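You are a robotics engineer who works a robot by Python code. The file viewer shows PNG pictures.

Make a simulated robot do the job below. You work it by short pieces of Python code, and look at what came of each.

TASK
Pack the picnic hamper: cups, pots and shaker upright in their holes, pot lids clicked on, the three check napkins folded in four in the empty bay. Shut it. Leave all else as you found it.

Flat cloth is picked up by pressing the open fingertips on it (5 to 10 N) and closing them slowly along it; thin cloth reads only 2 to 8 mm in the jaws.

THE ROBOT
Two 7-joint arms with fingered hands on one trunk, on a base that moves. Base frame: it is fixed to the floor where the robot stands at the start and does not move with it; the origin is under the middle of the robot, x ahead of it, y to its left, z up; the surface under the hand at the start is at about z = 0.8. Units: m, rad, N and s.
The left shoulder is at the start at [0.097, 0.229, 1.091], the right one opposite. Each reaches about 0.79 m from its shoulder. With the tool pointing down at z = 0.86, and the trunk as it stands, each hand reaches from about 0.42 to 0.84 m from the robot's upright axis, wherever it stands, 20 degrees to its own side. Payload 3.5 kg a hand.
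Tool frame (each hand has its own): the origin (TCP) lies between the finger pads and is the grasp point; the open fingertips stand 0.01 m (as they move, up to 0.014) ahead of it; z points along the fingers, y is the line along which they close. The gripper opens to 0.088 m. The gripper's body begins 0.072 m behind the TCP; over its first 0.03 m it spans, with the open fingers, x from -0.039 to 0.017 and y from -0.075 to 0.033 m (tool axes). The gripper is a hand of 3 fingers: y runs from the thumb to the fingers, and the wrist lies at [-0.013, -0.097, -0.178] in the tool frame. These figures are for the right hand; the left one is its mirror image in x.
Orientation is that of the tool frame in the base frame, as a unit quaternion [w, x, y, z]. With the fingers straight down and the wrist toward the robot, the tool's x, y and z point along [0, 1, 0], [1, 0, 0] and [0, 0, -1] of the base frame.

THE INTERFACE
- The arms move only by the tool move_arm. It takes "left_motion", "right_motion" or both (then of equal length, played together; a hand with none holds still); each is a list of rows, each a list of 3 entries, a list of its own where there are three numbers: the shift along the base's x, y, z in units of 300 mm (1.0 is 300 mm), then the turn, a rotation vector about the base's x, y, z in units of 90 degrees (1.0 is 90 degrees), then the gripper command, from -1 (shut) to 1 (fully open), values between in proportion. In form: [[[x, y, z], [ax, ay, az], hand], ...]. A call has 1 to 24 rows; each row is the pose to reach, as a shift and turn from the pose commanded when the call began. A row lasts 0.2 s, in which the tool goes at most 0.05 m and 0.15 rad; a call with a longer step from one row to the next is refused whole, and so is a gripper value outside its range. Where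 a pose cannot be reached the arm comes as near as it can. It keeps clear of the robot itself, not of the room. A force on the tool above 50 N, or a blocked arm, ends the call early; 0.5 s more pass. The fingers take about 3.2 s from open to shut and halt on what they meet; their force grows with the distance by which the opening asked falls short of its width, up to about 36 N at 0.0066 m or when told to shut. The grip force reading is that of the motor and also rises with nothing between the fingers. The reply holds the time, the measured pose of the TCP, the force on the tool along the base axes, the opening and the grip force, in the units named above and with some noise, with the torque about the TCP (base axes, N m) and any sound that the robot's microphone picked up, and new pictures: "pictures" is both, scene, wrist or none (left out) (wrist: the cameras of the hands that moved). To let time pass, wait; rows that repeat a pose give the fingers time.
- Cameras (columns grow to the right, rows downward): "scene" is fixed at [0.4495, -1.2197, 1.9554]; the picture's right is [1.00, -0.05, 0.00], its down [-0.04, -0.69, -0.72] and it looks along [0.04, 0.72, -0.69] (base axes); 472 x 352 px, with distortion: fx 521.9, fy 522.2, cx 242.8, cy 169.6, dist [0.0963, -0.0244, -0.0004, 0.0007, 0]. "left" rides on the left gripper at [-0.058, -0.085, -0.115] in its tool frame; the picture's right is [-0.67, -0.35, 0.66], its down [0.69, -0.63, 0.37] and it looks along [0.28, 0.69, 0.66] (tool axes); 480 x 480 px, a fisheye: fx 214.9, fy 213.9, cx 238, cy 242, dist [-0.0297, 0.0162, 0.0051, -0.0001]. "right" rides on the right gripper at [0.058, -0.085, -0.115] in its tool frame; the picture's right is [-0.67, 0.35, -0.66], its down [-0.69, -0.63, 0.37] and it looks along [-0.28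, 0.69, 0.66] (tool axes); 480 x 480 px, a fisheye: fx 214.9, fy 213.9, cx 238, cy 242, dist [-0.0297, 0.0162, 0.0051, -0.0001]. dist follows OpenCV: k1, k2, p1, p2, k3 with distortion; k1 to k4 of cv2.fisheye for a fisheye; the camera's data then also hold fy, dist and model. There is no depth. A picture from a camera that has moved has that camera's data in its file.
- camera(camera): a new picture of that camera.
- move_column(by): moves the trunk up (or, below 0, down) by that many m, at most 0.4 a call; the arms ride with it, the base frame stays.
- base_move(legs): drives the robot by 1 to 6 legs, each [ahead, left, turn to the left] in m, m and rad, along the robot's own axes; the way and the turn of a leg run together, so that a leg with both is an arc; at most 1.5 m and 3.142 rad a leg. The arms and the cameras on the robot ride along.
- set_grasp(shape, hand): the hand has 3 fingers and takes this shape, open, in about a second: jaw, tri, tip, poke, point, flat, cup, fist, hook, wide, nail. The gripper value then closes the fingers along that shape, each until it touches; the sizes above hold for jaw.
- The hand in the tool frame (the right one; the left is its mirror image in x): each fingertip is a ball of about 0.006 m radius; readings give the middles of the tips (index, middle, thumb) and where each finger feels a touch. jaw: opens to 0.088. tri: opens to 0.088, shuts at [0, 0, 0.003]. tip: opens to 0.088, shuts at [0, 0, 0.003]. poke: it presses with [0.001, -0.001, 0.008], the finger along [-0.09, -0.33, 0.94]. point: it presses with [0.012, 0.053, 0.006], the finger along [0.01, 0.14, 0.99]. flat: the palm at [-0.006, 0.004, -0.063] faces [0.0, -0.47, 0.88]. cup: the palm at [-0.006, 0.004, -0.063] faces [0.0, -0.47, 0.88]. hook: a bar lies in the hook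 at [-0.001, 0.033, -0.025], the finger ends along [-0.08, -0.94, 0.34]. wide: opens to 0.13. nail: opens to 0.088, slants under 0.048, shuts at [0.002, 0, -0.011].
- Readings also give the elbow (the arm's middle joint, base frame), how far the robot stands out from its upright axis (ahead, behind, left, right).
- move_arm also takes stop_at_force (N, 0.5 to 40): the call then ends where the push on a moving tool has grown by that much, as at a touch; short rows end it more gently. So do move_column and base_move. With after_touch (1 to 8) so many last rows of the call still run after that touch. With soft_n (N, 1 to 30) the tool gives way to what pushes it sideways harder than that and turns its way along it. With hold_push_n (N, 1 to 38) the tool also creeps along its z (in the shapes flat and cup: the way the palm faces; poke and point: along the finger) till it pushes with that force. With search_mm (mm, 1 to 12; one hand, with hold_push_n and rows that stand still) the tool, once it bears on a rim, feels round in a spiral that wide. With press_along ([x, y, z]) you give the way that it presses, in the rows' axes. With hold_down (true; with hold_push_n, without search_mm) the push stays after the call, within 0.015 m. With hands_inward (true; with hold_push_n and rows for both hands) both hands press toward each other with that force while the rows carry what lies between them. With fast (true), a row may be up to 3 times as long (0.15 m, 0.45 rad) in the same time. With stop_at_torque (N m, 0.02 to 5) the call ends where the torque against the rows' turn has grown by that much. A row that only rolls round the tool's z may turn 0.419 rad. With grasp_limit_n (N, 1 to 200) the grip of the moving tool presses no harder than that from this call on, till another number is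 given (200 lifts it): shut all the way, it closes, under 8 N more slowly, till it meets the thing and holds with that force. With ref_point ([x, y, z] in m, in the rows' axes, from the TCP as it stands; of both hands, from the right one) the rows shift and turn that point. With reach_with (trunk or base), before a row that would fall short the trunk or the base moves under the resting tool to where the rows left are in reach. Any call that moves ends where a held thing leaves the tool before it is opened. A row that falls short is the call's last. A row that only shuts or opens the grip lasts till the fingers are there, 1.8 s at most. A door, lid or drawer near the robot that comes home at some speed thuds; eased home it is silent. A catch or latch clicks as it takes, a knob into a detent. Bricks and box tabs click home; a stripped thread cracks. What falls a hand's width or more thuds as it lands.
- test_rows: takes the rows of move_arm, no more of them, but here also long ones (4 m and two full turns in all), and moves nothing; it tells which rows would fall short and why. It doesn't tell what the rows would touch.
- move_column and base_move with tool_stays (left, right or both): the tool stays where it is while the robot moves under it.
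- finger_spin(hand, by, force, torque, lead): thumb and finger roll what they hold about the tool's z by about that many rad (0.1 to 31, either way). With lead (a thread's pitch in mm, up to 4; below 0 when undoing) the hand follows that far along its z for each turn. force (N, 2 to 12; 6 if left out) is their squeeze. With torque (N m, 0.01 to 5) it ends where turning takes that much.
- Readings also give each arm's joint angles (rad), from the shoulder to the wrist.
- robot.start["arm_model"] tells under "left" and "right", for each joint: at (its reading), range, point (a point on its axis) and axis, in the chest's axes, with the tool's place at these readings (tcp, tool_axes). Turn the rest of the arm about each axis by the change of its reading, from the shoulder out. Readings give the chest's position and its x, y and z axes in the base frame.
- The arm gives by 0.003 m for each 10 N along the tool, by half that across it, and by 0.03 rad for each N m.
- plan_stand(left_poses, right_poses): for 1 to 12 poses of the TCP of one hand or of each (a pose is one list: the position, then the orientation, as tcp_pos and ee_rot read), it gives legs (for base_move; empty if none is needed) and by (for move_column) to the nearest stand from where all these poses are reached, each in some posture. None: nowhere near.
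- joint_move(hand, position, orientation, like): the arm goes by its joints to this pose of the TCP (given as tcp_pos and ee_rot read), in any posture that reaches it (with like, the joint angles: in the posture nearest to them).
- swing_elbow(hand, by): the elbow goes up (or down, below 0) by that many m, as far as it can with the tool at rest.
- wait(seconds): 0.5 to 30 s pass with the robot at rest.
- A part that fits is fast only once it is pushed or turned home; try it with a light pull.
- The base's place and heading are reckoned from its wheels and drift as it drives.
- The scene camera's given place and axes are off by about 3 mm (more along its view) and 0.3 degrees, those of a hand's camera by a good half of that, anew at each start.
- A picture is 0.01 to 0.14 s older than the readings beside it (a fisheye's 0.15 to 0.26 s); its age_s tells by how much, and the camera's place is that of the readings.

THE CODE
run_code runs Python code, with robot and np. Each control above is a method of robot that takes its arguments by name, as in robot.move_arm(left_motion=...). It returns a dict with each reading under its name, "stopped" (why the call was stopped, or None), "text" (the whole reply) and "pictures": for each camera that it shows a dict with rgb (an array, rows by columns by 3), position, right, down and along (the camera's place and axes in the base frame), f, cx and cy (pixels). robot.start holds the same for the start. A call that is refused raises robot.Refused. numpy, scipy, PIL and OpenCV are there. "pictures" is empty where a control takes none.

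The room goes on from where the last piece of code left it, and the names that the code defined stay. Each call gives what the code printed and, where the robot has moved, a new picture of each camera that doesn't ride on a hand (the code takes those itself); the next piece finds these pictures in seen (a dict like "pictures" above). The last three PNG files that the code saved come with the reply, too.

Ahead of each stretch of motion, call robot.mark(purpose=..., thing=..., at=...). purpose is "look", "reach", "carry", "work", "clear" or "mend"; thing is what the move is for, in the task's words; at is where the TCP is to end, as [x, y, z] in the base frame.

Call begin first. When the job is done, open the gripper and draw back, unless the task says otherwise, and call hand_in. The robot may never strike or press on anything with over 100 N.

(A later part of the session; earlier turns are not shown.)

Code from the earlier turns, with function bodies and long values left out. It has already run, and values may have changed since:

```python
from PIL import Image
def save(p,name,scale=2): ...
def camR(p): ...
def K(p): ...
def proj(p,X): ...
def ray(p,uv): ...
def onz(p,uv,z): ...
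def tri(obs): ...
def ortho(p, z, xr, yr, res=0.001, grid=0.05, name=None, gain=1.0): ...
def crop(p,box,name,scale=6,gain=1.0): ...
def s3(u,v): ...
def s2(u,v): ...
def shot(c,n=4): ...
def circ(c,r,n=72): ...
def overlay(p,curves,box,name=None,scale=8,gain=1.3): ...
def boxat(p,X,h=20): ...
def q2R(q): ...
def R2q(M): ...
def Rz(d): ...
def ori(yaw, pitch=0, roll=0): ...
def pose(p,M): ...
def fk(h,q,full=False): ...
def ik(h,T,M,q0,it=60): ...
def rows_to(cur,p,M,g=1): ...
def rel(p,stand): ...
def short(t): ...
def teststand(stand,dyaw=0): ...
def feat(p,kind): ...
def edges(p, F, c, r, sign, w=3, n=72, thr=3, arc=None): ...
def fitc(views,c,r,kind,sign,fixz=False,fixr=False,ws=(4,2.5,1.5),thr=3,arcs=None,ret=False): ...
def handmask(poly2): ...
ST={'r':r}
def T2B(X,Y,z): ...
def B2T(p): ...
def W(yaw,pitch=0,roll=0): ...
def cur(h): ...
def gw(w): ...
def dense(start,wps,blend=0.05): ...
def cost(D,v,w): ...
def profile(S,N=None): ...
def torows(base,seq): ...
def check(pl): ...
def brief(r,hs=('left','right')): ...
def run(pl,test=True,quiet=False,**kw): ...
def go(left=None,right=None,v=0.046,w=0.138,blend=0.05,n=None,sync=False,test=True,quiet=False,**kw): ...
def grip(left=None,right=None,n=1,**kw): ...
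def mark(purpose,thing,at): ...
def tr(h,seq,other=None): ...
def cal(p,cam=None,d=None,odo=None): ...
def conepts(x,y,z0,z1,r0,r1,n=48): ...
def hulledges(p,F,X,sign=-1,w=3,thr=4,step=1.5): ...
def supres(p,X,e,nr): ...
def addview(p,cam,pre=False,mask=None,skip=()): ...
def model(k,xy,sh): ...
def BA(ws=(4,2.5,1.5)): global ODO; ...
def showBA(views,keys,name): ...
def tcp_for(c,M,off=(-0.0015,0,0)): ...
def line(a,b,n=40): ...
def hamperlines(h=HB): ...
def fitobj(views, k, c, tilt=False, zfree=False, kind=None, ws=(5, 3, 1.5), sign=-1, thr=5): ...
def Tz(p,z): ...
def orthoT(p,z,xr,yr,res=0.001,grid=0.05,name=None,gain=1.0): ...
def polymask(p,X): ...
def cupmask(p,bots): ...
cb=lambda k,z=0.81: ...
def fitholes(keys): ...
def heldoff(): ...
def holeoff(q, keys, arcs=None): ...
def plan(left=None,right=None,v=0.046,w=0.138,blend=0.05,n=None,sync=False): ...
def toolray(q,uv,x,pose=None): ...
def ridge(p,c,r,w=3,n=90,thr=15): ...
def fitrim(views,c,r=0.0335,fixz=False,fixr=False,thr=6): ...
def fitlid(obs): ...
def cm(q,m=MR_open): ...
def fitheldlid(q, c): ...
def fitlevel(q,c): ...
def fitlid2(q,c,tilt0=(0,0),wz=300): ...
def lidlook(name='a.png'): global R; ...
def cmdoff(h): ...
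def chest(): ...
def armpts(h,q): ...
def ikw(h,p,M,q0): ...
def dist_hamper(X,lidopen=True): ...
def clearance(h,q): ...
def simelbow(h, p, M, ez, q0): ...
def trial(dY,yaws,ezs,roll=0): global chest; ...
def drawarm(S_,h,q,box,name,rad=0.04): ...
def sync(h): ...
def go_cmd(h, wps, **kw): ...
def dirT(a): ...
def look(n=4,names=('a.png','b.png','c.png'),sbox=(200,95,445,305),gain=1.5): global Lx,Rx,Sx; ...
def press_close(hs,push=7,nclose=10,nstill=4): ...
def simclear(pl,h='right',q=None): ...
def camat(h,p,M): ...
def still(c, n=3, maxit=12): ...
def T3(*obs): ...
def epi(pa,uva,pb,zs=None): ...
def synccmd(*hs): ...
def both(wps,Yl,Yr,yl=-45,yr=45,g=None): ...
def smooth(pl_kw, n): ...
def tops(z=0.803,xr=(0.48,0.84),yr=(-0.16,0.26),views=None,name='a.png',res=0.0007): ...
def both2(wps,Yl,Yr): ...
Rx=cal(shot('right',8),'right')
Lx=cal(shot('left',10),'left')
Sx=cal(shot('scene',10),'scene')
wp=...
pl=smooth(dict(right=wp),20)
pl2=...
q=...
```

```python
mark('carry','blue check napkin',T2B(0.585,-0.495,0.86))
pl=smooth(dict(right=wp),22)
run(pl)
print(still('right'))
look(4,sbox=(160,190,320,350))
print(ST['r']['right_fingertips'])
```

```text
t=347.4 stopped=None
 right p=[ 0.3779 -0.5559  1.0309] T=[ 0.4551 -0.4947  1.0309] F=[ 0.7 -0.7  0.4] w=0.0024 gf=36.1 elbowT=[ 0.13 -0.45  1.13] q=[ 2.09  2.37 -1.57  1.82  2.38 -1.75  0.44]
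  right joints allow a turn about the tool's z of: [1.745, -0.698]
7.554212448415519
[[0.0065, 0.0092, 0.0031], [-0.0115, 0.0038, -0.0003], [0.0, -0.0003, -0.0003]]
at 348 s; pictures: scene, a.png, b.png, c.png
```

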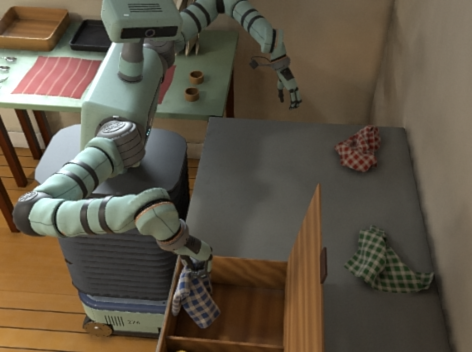

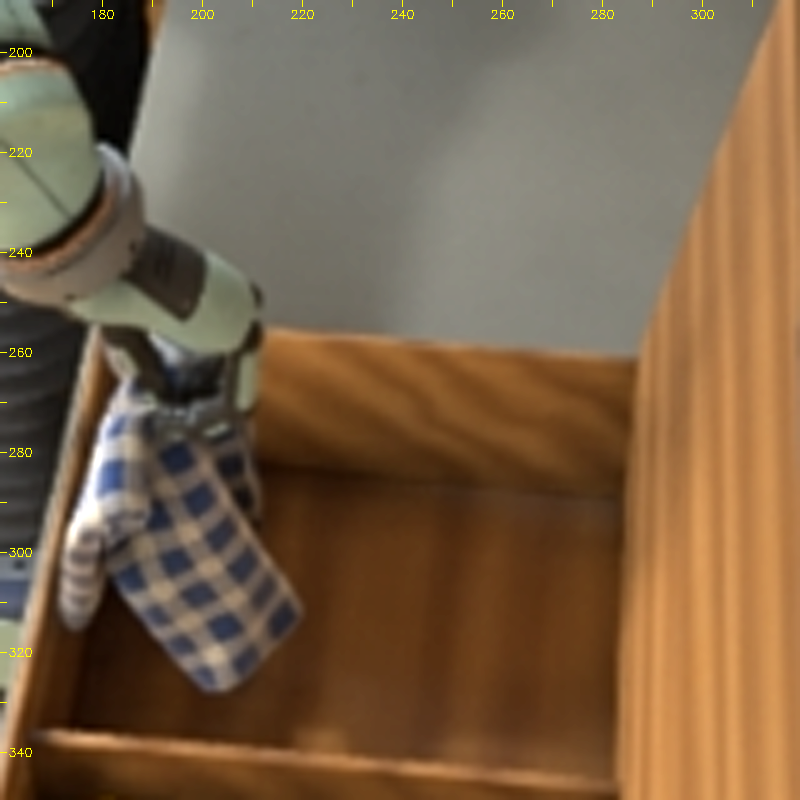

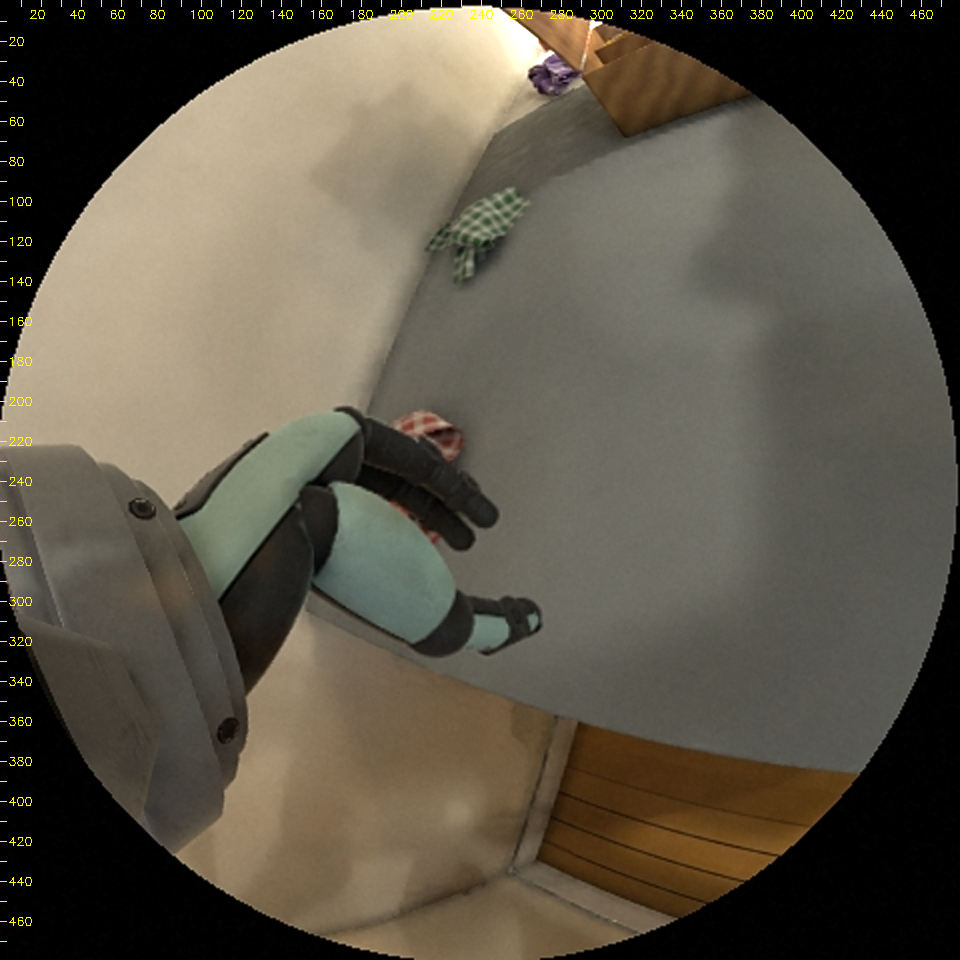

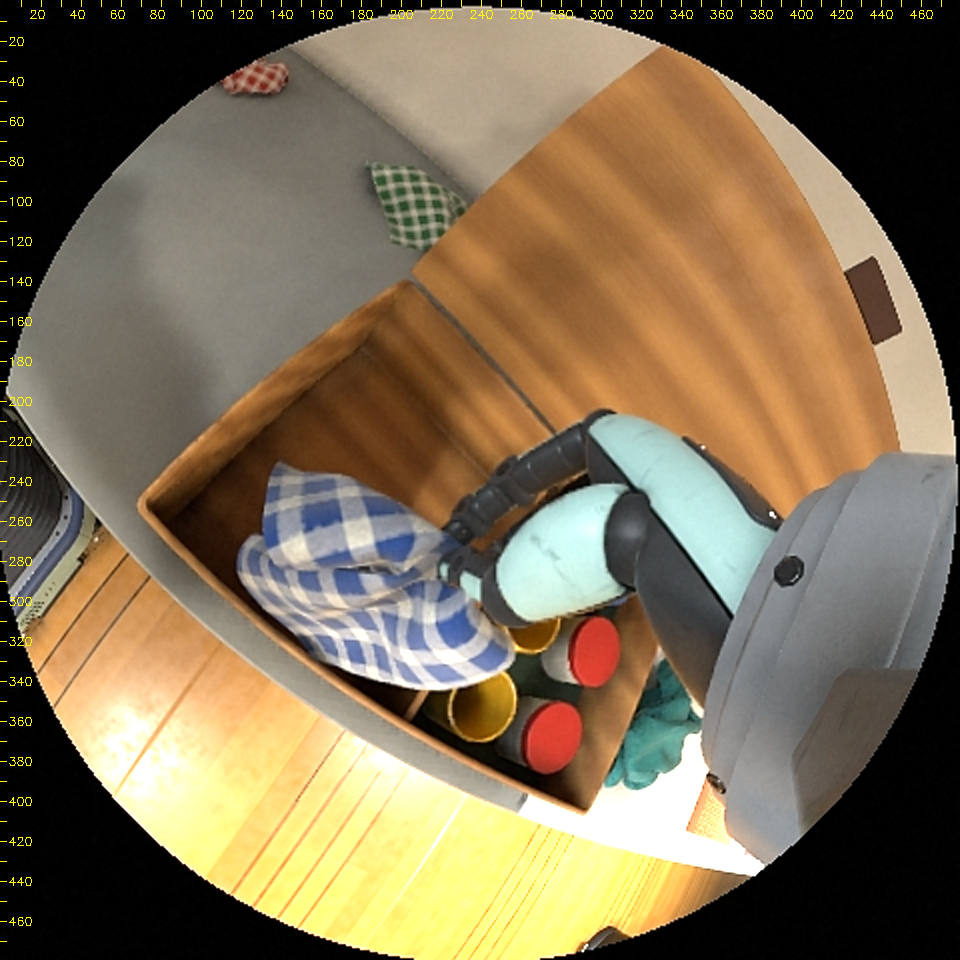

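```python
wp2=[(T2B(0.432,-0.495,0.975),W(0,-15)),(T2B(0.45,-0.495,0.952),W(0,-15)),(T2B(0.52,-0.495,0.932),W(0,-15)),(T2B(0.56,-0.495,0.895),W(0,-12))]
D=smooth(dict(right=wp2),16)
run(D)
look(4,sbox=(160,220,300,350))
crop(Rx,(60,130,340,400),'b.png',4,1.5)
print(ST['r']['right_fingertips'])
```

```text
t=351.5 stopped=None
 right p=[ 0.4814 -0.5714  0.8946] T=[ 0.5597 -0.4949  0.8946] F=[ 0.6 -0.7  0.3] w=0.0024 gf=36.2 elbowT=[ 0.22 -0.46  1.15] q=[ 2.05  2.05 -2.04  1.67  2.12 -1.07  0.22]
  right joints allow a turn about the tool's z of: [2.269, -0.524]
[[0.0065, 0.0092, 0.0031], [-0.0115, 0.0038, -0.0003], [0.0, -0.0003, -0.0003]]
at 352 s; pictures: scene, a.png, c.png, b.png
```

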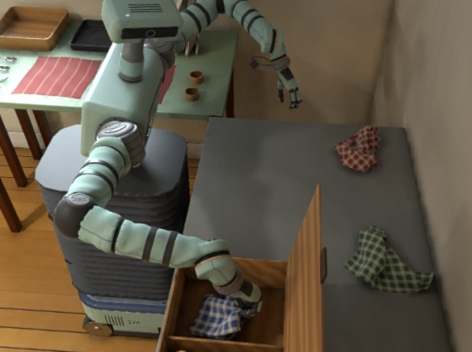

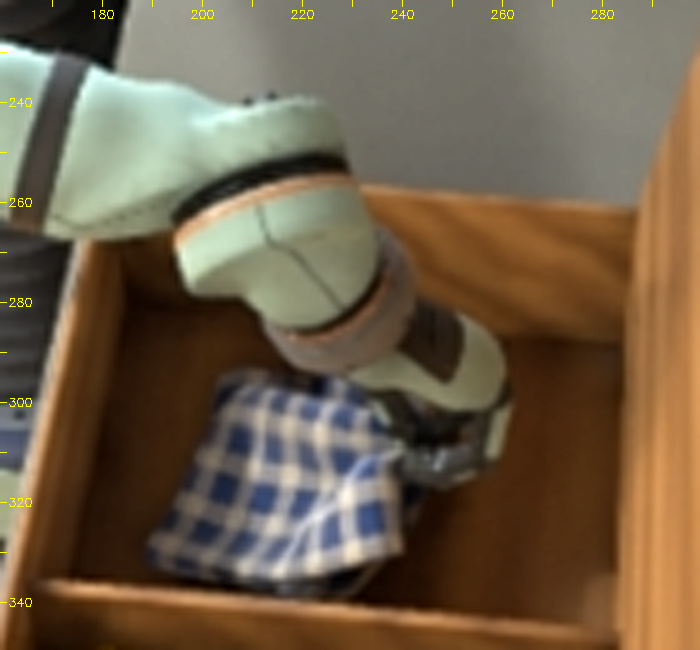

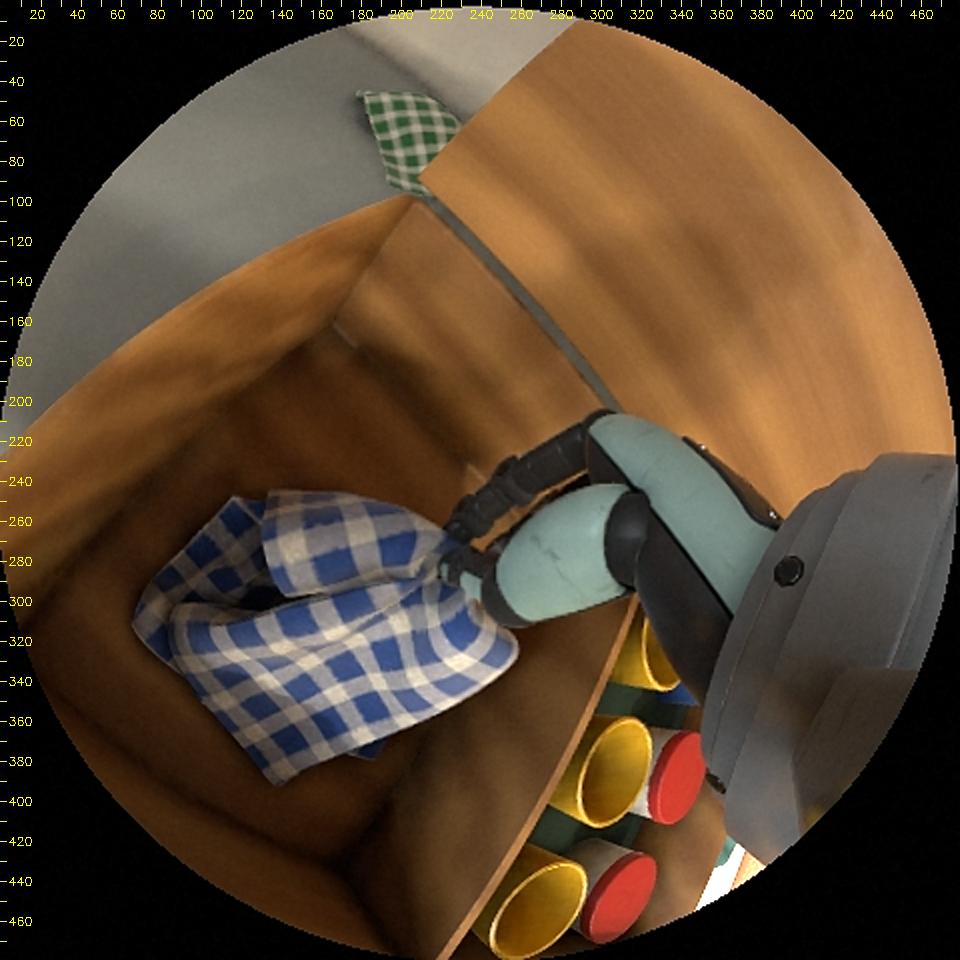

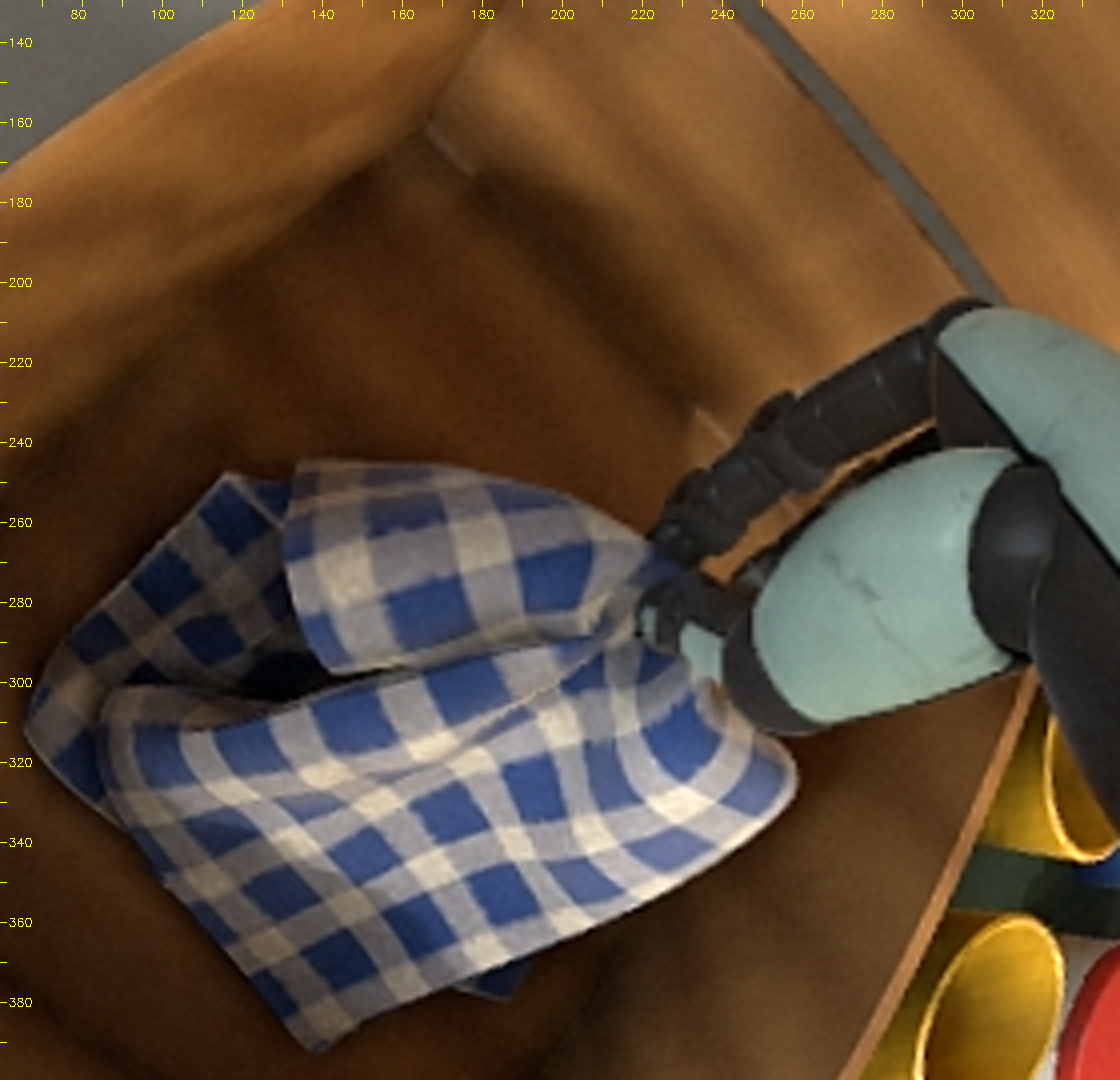

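```python
Rx=cal(shot('right',10),'right'); Sx=cal(shot('scene',10),'scene')
for n,uv in dict(Alow=(66,312),Acrease=(139,392),Bcrease=(188,378),c116=(116,248),c134=(134,245),tuck=(88,305)).items():
    print(n,B2T(onz(Rx,uv,0.809)).round(3))
print(T3((Sx,(189.5,331)),(Rx,(139,392))))
a=orthoT(Rx,0.809,(0.38,0.68),(-0.61,-0.35),0.0004,0.02,None,2.0)
b=orthoT(Sx,0.809,(0.38,0.68),(-0.61,-0.35),0.0004,0.02,None,1.7)
Image.fromarray(np.hstack([a,b])).save('a.png')
crop(Rx,(55,230,200,400),'b.png',6,2.6)
```

```text
Alow [ 0.459 -0.417  0.809]
Acrease [ 0.436 -0.52   0.809]
Bcrease [ 0.478 -0.558  0.809]
c116 [ 0.541 -0.414  0.809]
c134 [ 0.557 -0.426  0.809]
tuck [ 0.48  -0.429  0.809]
(array([ 0.4368, -0.5184,  0.8137]), [0.0005, 0.0005])
at 352 s; pictures: a.png, b.png
```

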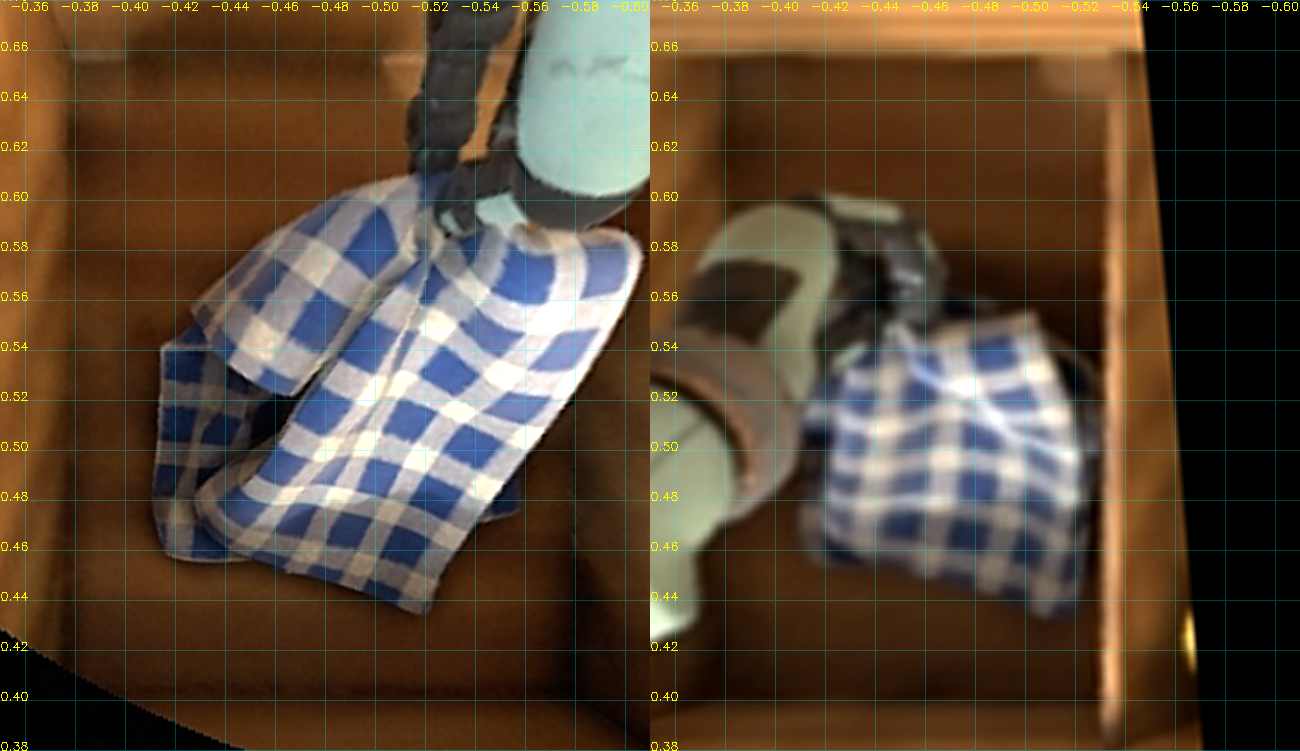

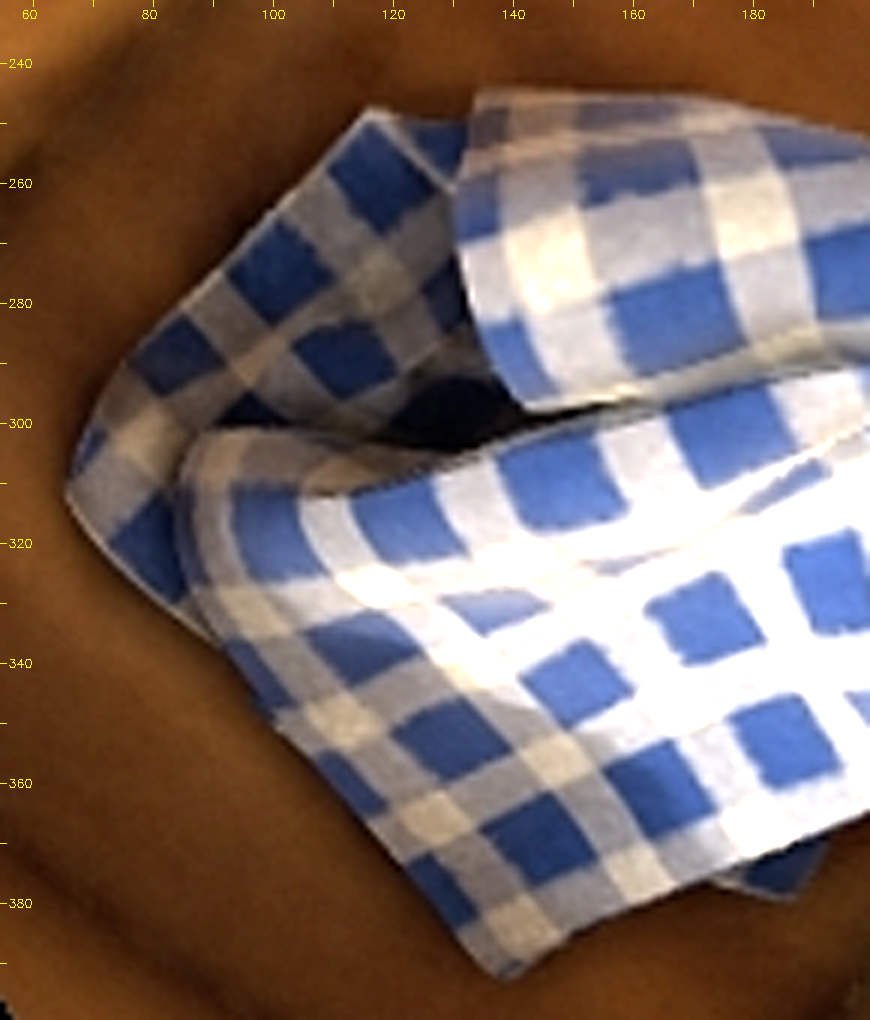

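```python
D=smooth(dict(right=[(T2B(0.59,-0.495,0.872),W(0,-6)),(T2B(0.602,-0.495,0.84),W(0,0))]),8)
run(D,stop_at_force=8)
Rx=cal(shot('right',10),'right'); Sx=cal(shot('scene',10),'scene')
a=orthoT(Rx,0.812,(0.38,0.68),(-0.61,-0.35),0.0004,0.02,None,1.8)
b=orthoT(Sx,0.812,(0.38,0.68),(-0.61,-0.35),0.0004,0.02,None,1.7)
Image.fromarray(np.hstack([a,b])).save('a.png')
crop(Rx,(20,200,300,440),'b.png',4,2.0)
crop(Sx,(170,250,300,350),'c.png',8,1.8)
```

```text
t=355.0 stopped=None
 right p=[ 0.5239 -0.5779  0.8398] T=[ 0.6027 -0.4952  0.8398] F=[0.1 0.5 0.2] w=0.0024 gf=36.4 elbowT=[ 0.25 -0.46  1.15] q=[ 1.92  1.95 -2.17  1.65  2.05 -0.5   0.02]
  right joints allow a turn about the tool's z of: [0.0, 0.0]
at 355 s; pictures: scene, a.png, b.png, c.png
```

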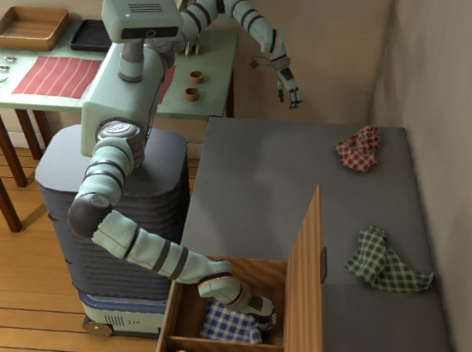

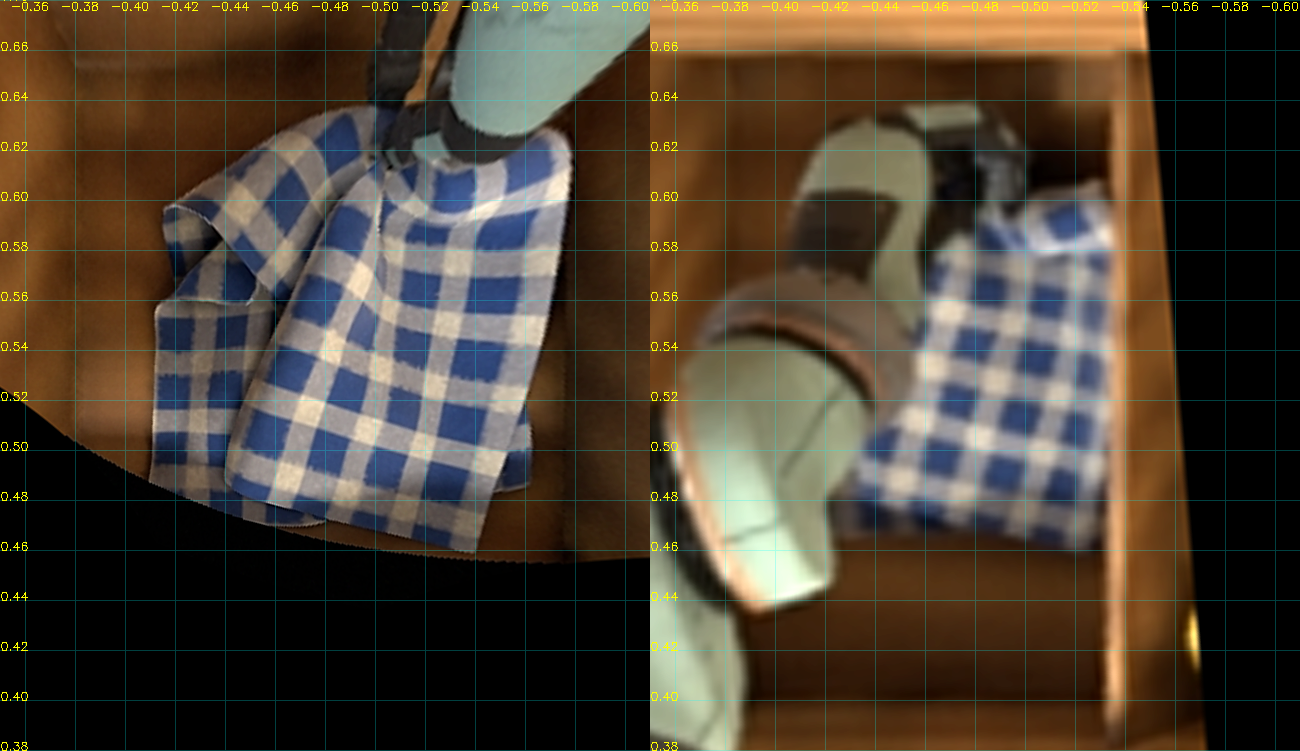

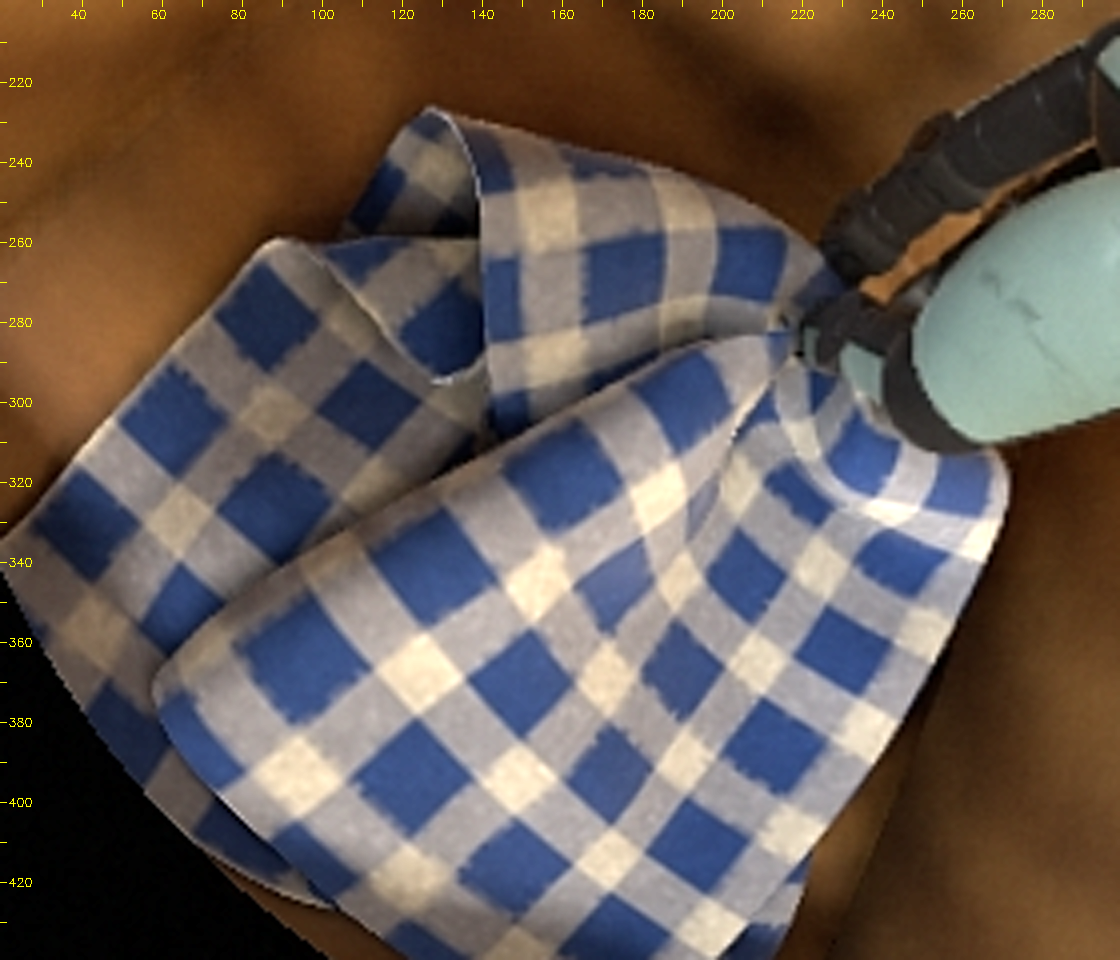

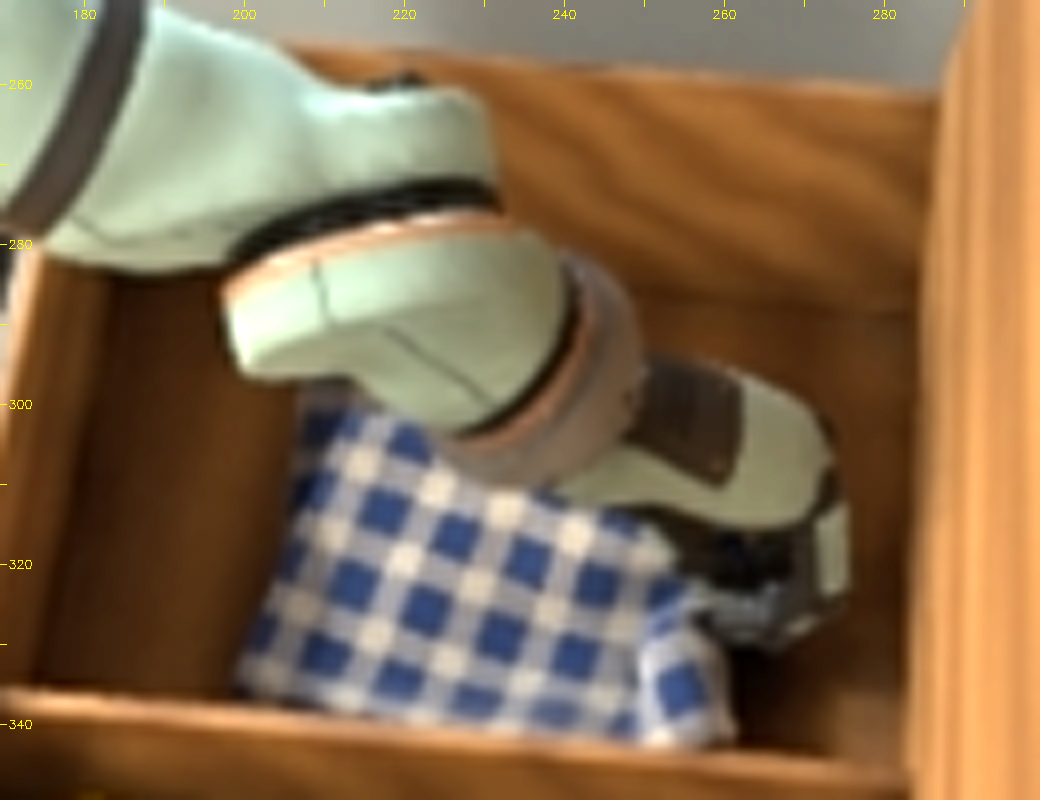

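```python
mark('mend','blue check napkin',T2B(0.69,-0.08,0.83))
wp=[(T2B(0.56,-0.495,0.93),W(0,-5)),(T2B(0.51,-0.49,1.07),W(0,-8)),(T2B(0.51,-0.42,1.112),W(2,-5)),(T2B(0.53,-0.22,1.10),W(6,-5)),(T2B(0.52,-0.09,1.03),W(8,-8)),(T2B(0.515,-0.08,0.975),W(8,-10))]
pl=smooth(dict(right=wp),32)
print(check(pl))
run(pl)
print(still('left'))
look(4,sbox=(200,110,330,250))
crop(Lx,(220,0,400,180),'b.png',5,1.9)
crop(Rx,(80,200,300,400),'c.png',4,1.5)
```

```text
[]
t=363.1 stopped=None
 right p=[ 0.4978 -0.1544  0.975 ] T=[ 0.515 -0.08   0.975] F=[ 0.3 -0.7  0.7] w=0.0018 gf=35.8 elbowT=[ 0.4  -0.39  1.19] q=[ 2.    1.37 -1.31  2.45  2.02 -1.67  1.94]
  right joints allow a turn about the tool's z of: [1.571, -1.745]
3.1867960544525307
at 364 s; pictures: scene, a.png, b.png, c.png
```

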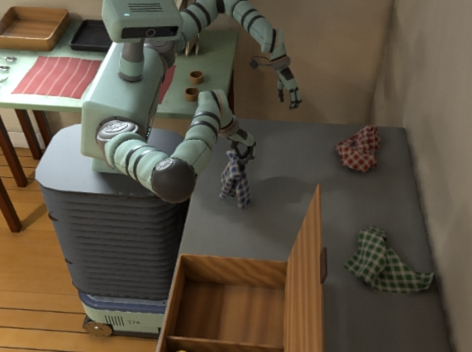

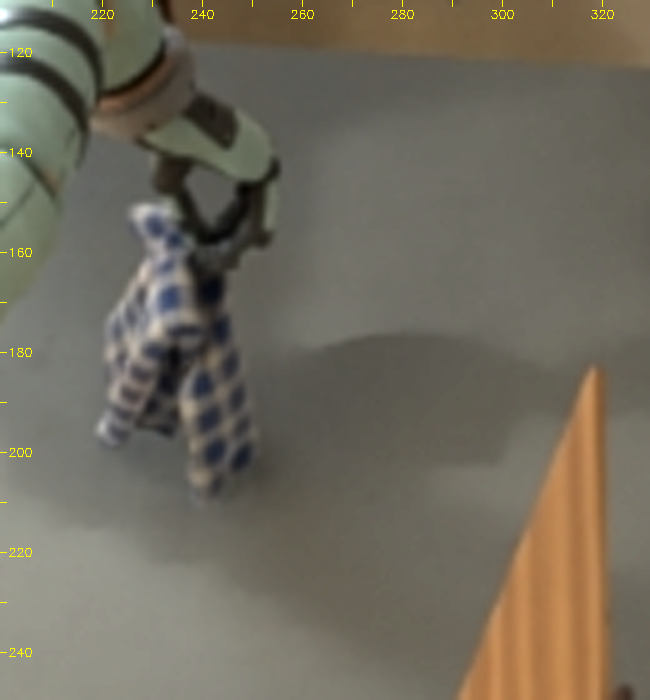

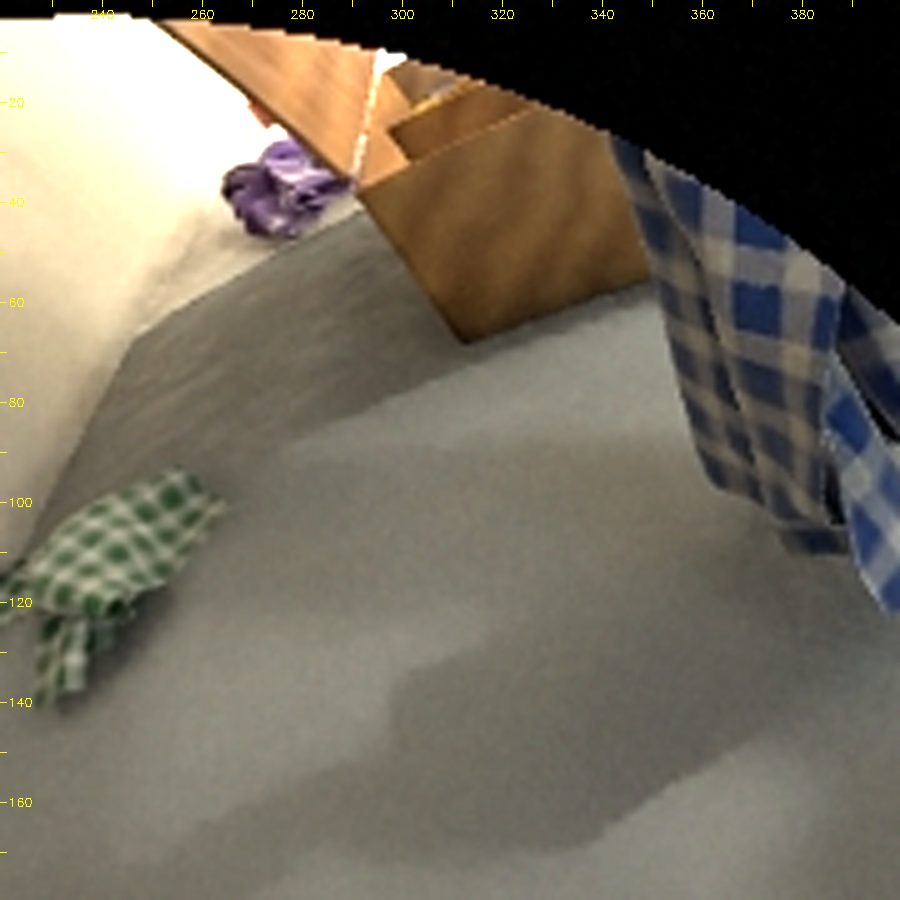

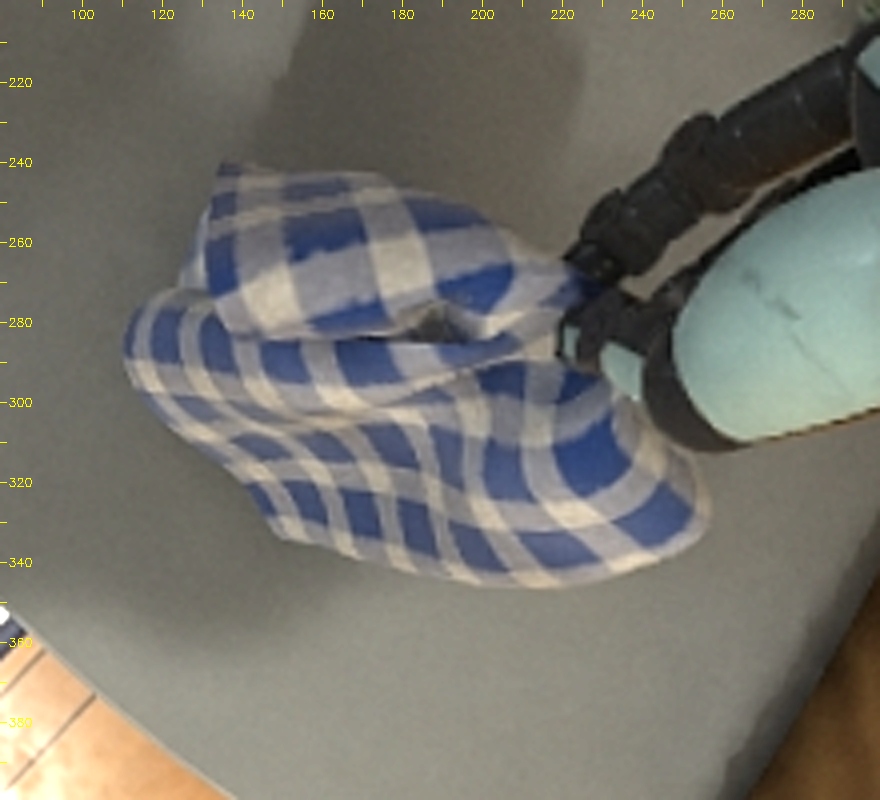

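```python
wp=[(T2B(0.535,-0.08,0.952),W(8,-10)),(T2B(0.62,-0.08,0.925),W(8,-8)),(T2B(0.68,-0.08,0.87),W(8,-4)),(T2B(0.70,-0.08,0.832),W(8,0))]
pl=smooth(dict(right=wp,left=[(T2B(0.56,0.12,0.895),W(-45),gw(0.026))]),14)
print(check(pl),simclear(pl))
run(pl)
look(6,sbox=(230,140,330,250))
tops(z=0.803,xr=(0.50,0.76),yr=(-0.2,0.08),name='a.png',res=0.0004)
crop(Lx,(220,80,420,280),'b.png',5,1.7)
crop(Rx,(20,200,300,440),'c.png',4,1.6)
```

```text
[] ((0.096, 'fore'), array([ 1.54,  1.07, -1.36,  1.88,  1.26, -1.28,  1.58]))
t=367.1 stopped=None
 right p=[ 0.6809 -0.1818  0.8317] T=[ 0.7002 -0.0804  0.8317] F=[-1.3  0.9  0. ] w=0.0014 gf=35.7 elbowT=[ 0.46 -0.35  1.07] q=[ 1.56  1.08 -1.37  1.9   1.26 -1.28  1.6 ]
 left p=[0.5713 0.0364 0.895 ] T=[0.5599 0.1195 0.895 ] F=[0.6 1.  1.4] w=0.0255 gf=0.1 elbowT=[0.46 0.48 1.12] q=[ 1.74  1.13 -1.38  2.3   1.43 -1.14  1.26]
  left joints allow a turn about the tool's z of: [1.92, -2.094]
  right joints allow a turn about the tool's z of: [1.92, -2.618]
at 367 s; pictures: scene, a.png, b.png, c.png
```

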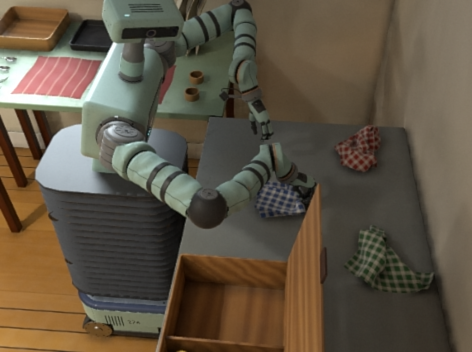

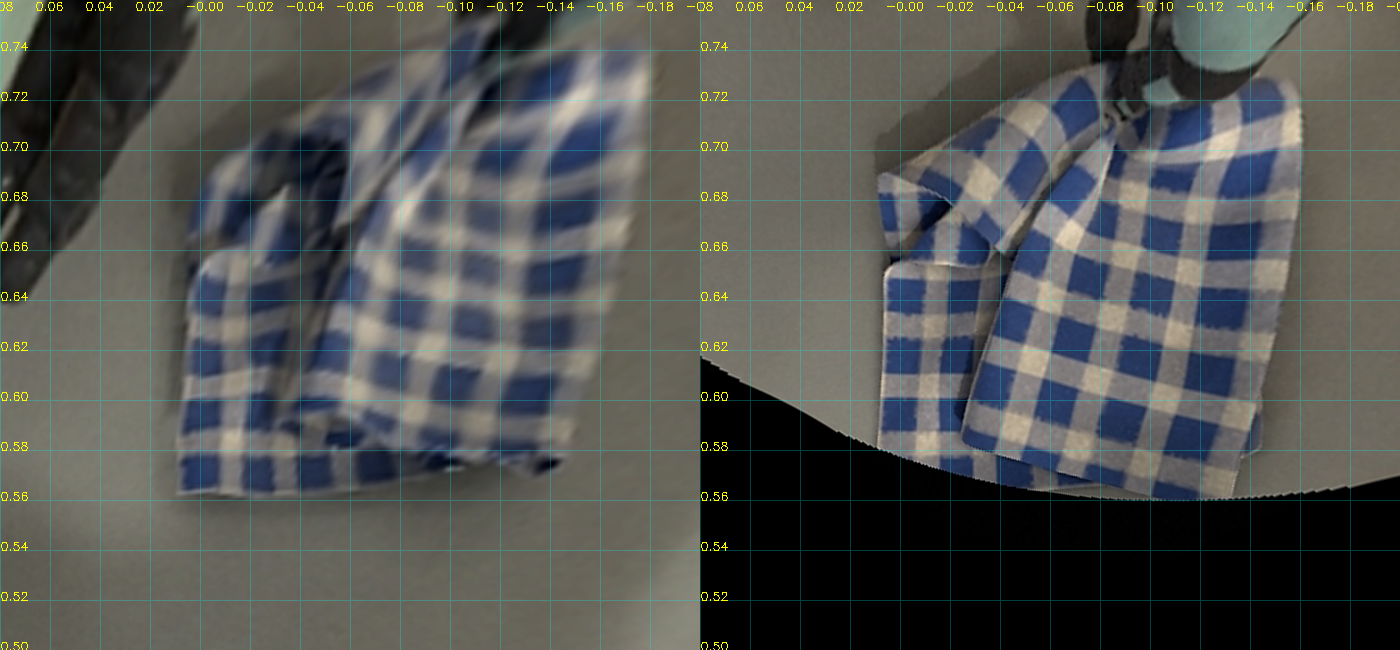

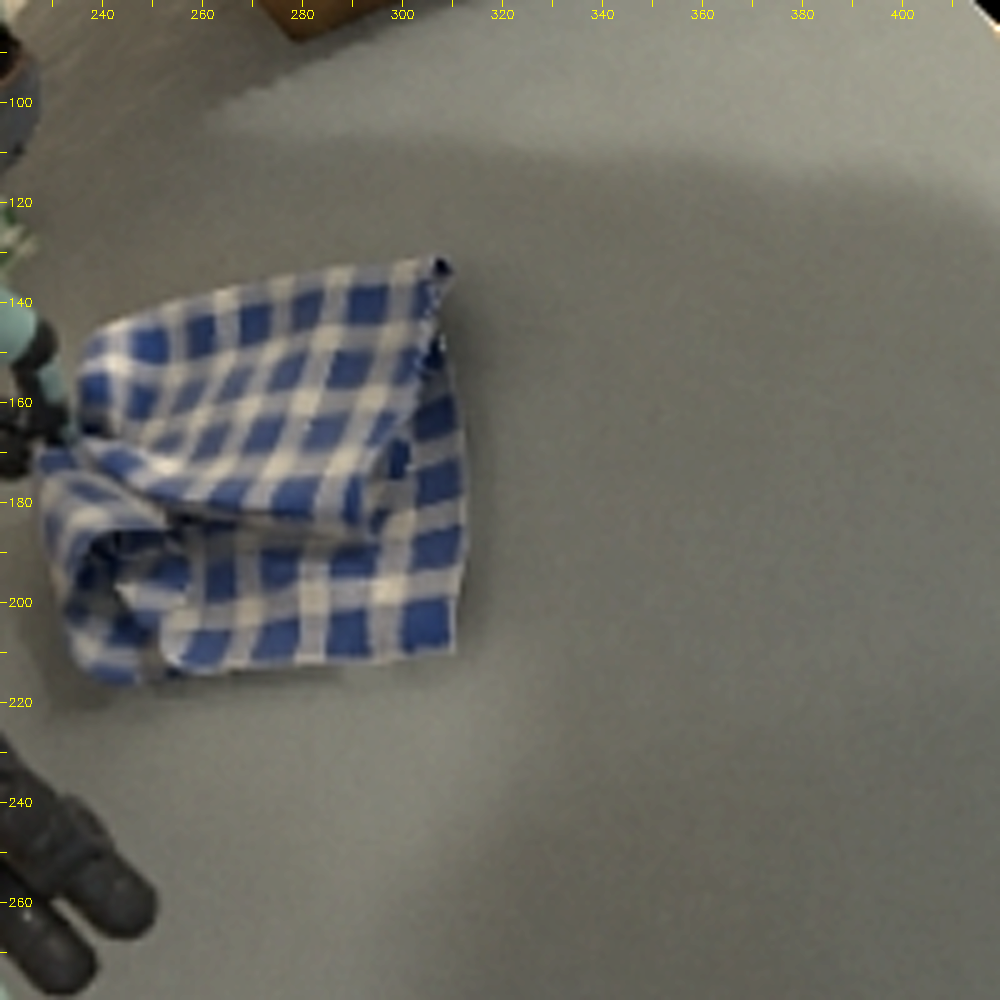

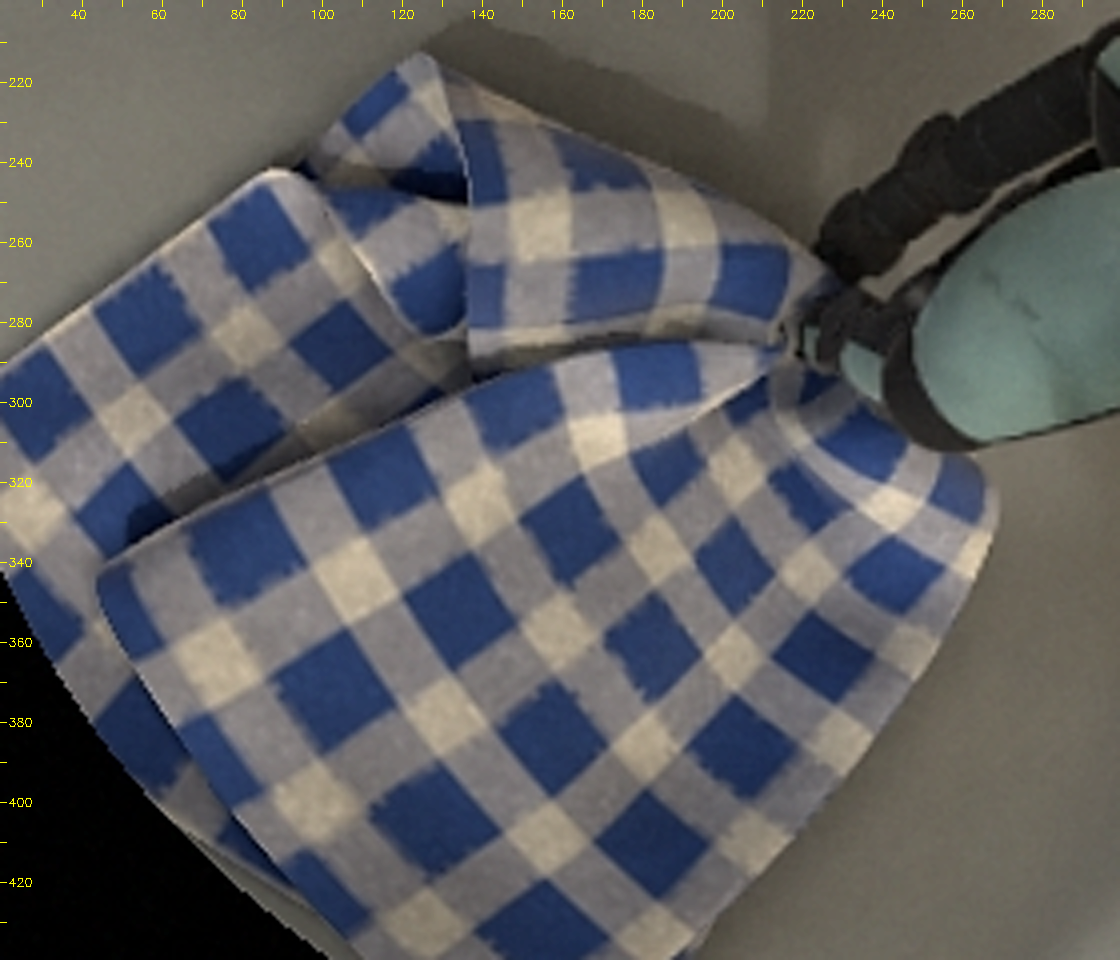

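```python
g3=gw(0.024)
grip(right=g3)
mark('reach','blue check napkin',T2B(0.578,-0.001,0.814))
pl=plan(right=[(T2B(0.69,-0.075,0.875),W(8),g3),(T2B(0.585,-0.005,0.865),W(8,1.4),g3),(T2B(0.579,-0.001,0.82),W(8,1.4),g3)])
print(check(pl),simclear(pl)); run(pl)
look(5,sbox=(230,140,330,250))
tops(z=0.803,xr=(0.50,0.76),yr=(-0.2,0.08),name='a.png',res=0.0004)
crop(Lx,(220,80,420,280),'b.png',5,1.7)
crop(Rx,(150,170,350,370),'c.png',5,1.6)
```

```text
t=368.5 stopped=None
 right p=[ 0.6809 -0.1817  0.8318] T=[ 0.7001 -0.0803  0.8318] F=[-1.1  0.8  0. ] w=0.0266 gf=0.0 elbowT=[ 0.46 -0.35  1.07] q=[ 1.56  1.08 -1.37  1.9   1.26 -1.28  1.6 ]
  left_mean force: [0.61, 1.03, 1.47]
  right_mean force: [-1.16, 0.85, -0.02]
  right joints allow a turn about the tool's z of: [1.92, -2.618]
[] ((0.105, 'upper'), array([ 1.62,  0.91, -1.49,  2.26,  1.22, -1.69,  2.22]))
t=370.1 stopped=None
 right p=[ 0.5721 -0.0854  0.82  ] T=[ 0.5784 -0.0009  0.82  ] F=[ 0.  -0.5  0.7] w=0.0262 gf=0.0 elbowT=[ 0.49 -0.31  1.06] q=[ 1.63  0.9  -1.5   2.27  1.23 -1.71  2.25]
  right joints allow a turn about the tool's z of: [0.524, -3.84]
at 370 s; pictures: scene, a.png, b.png, c.png
```

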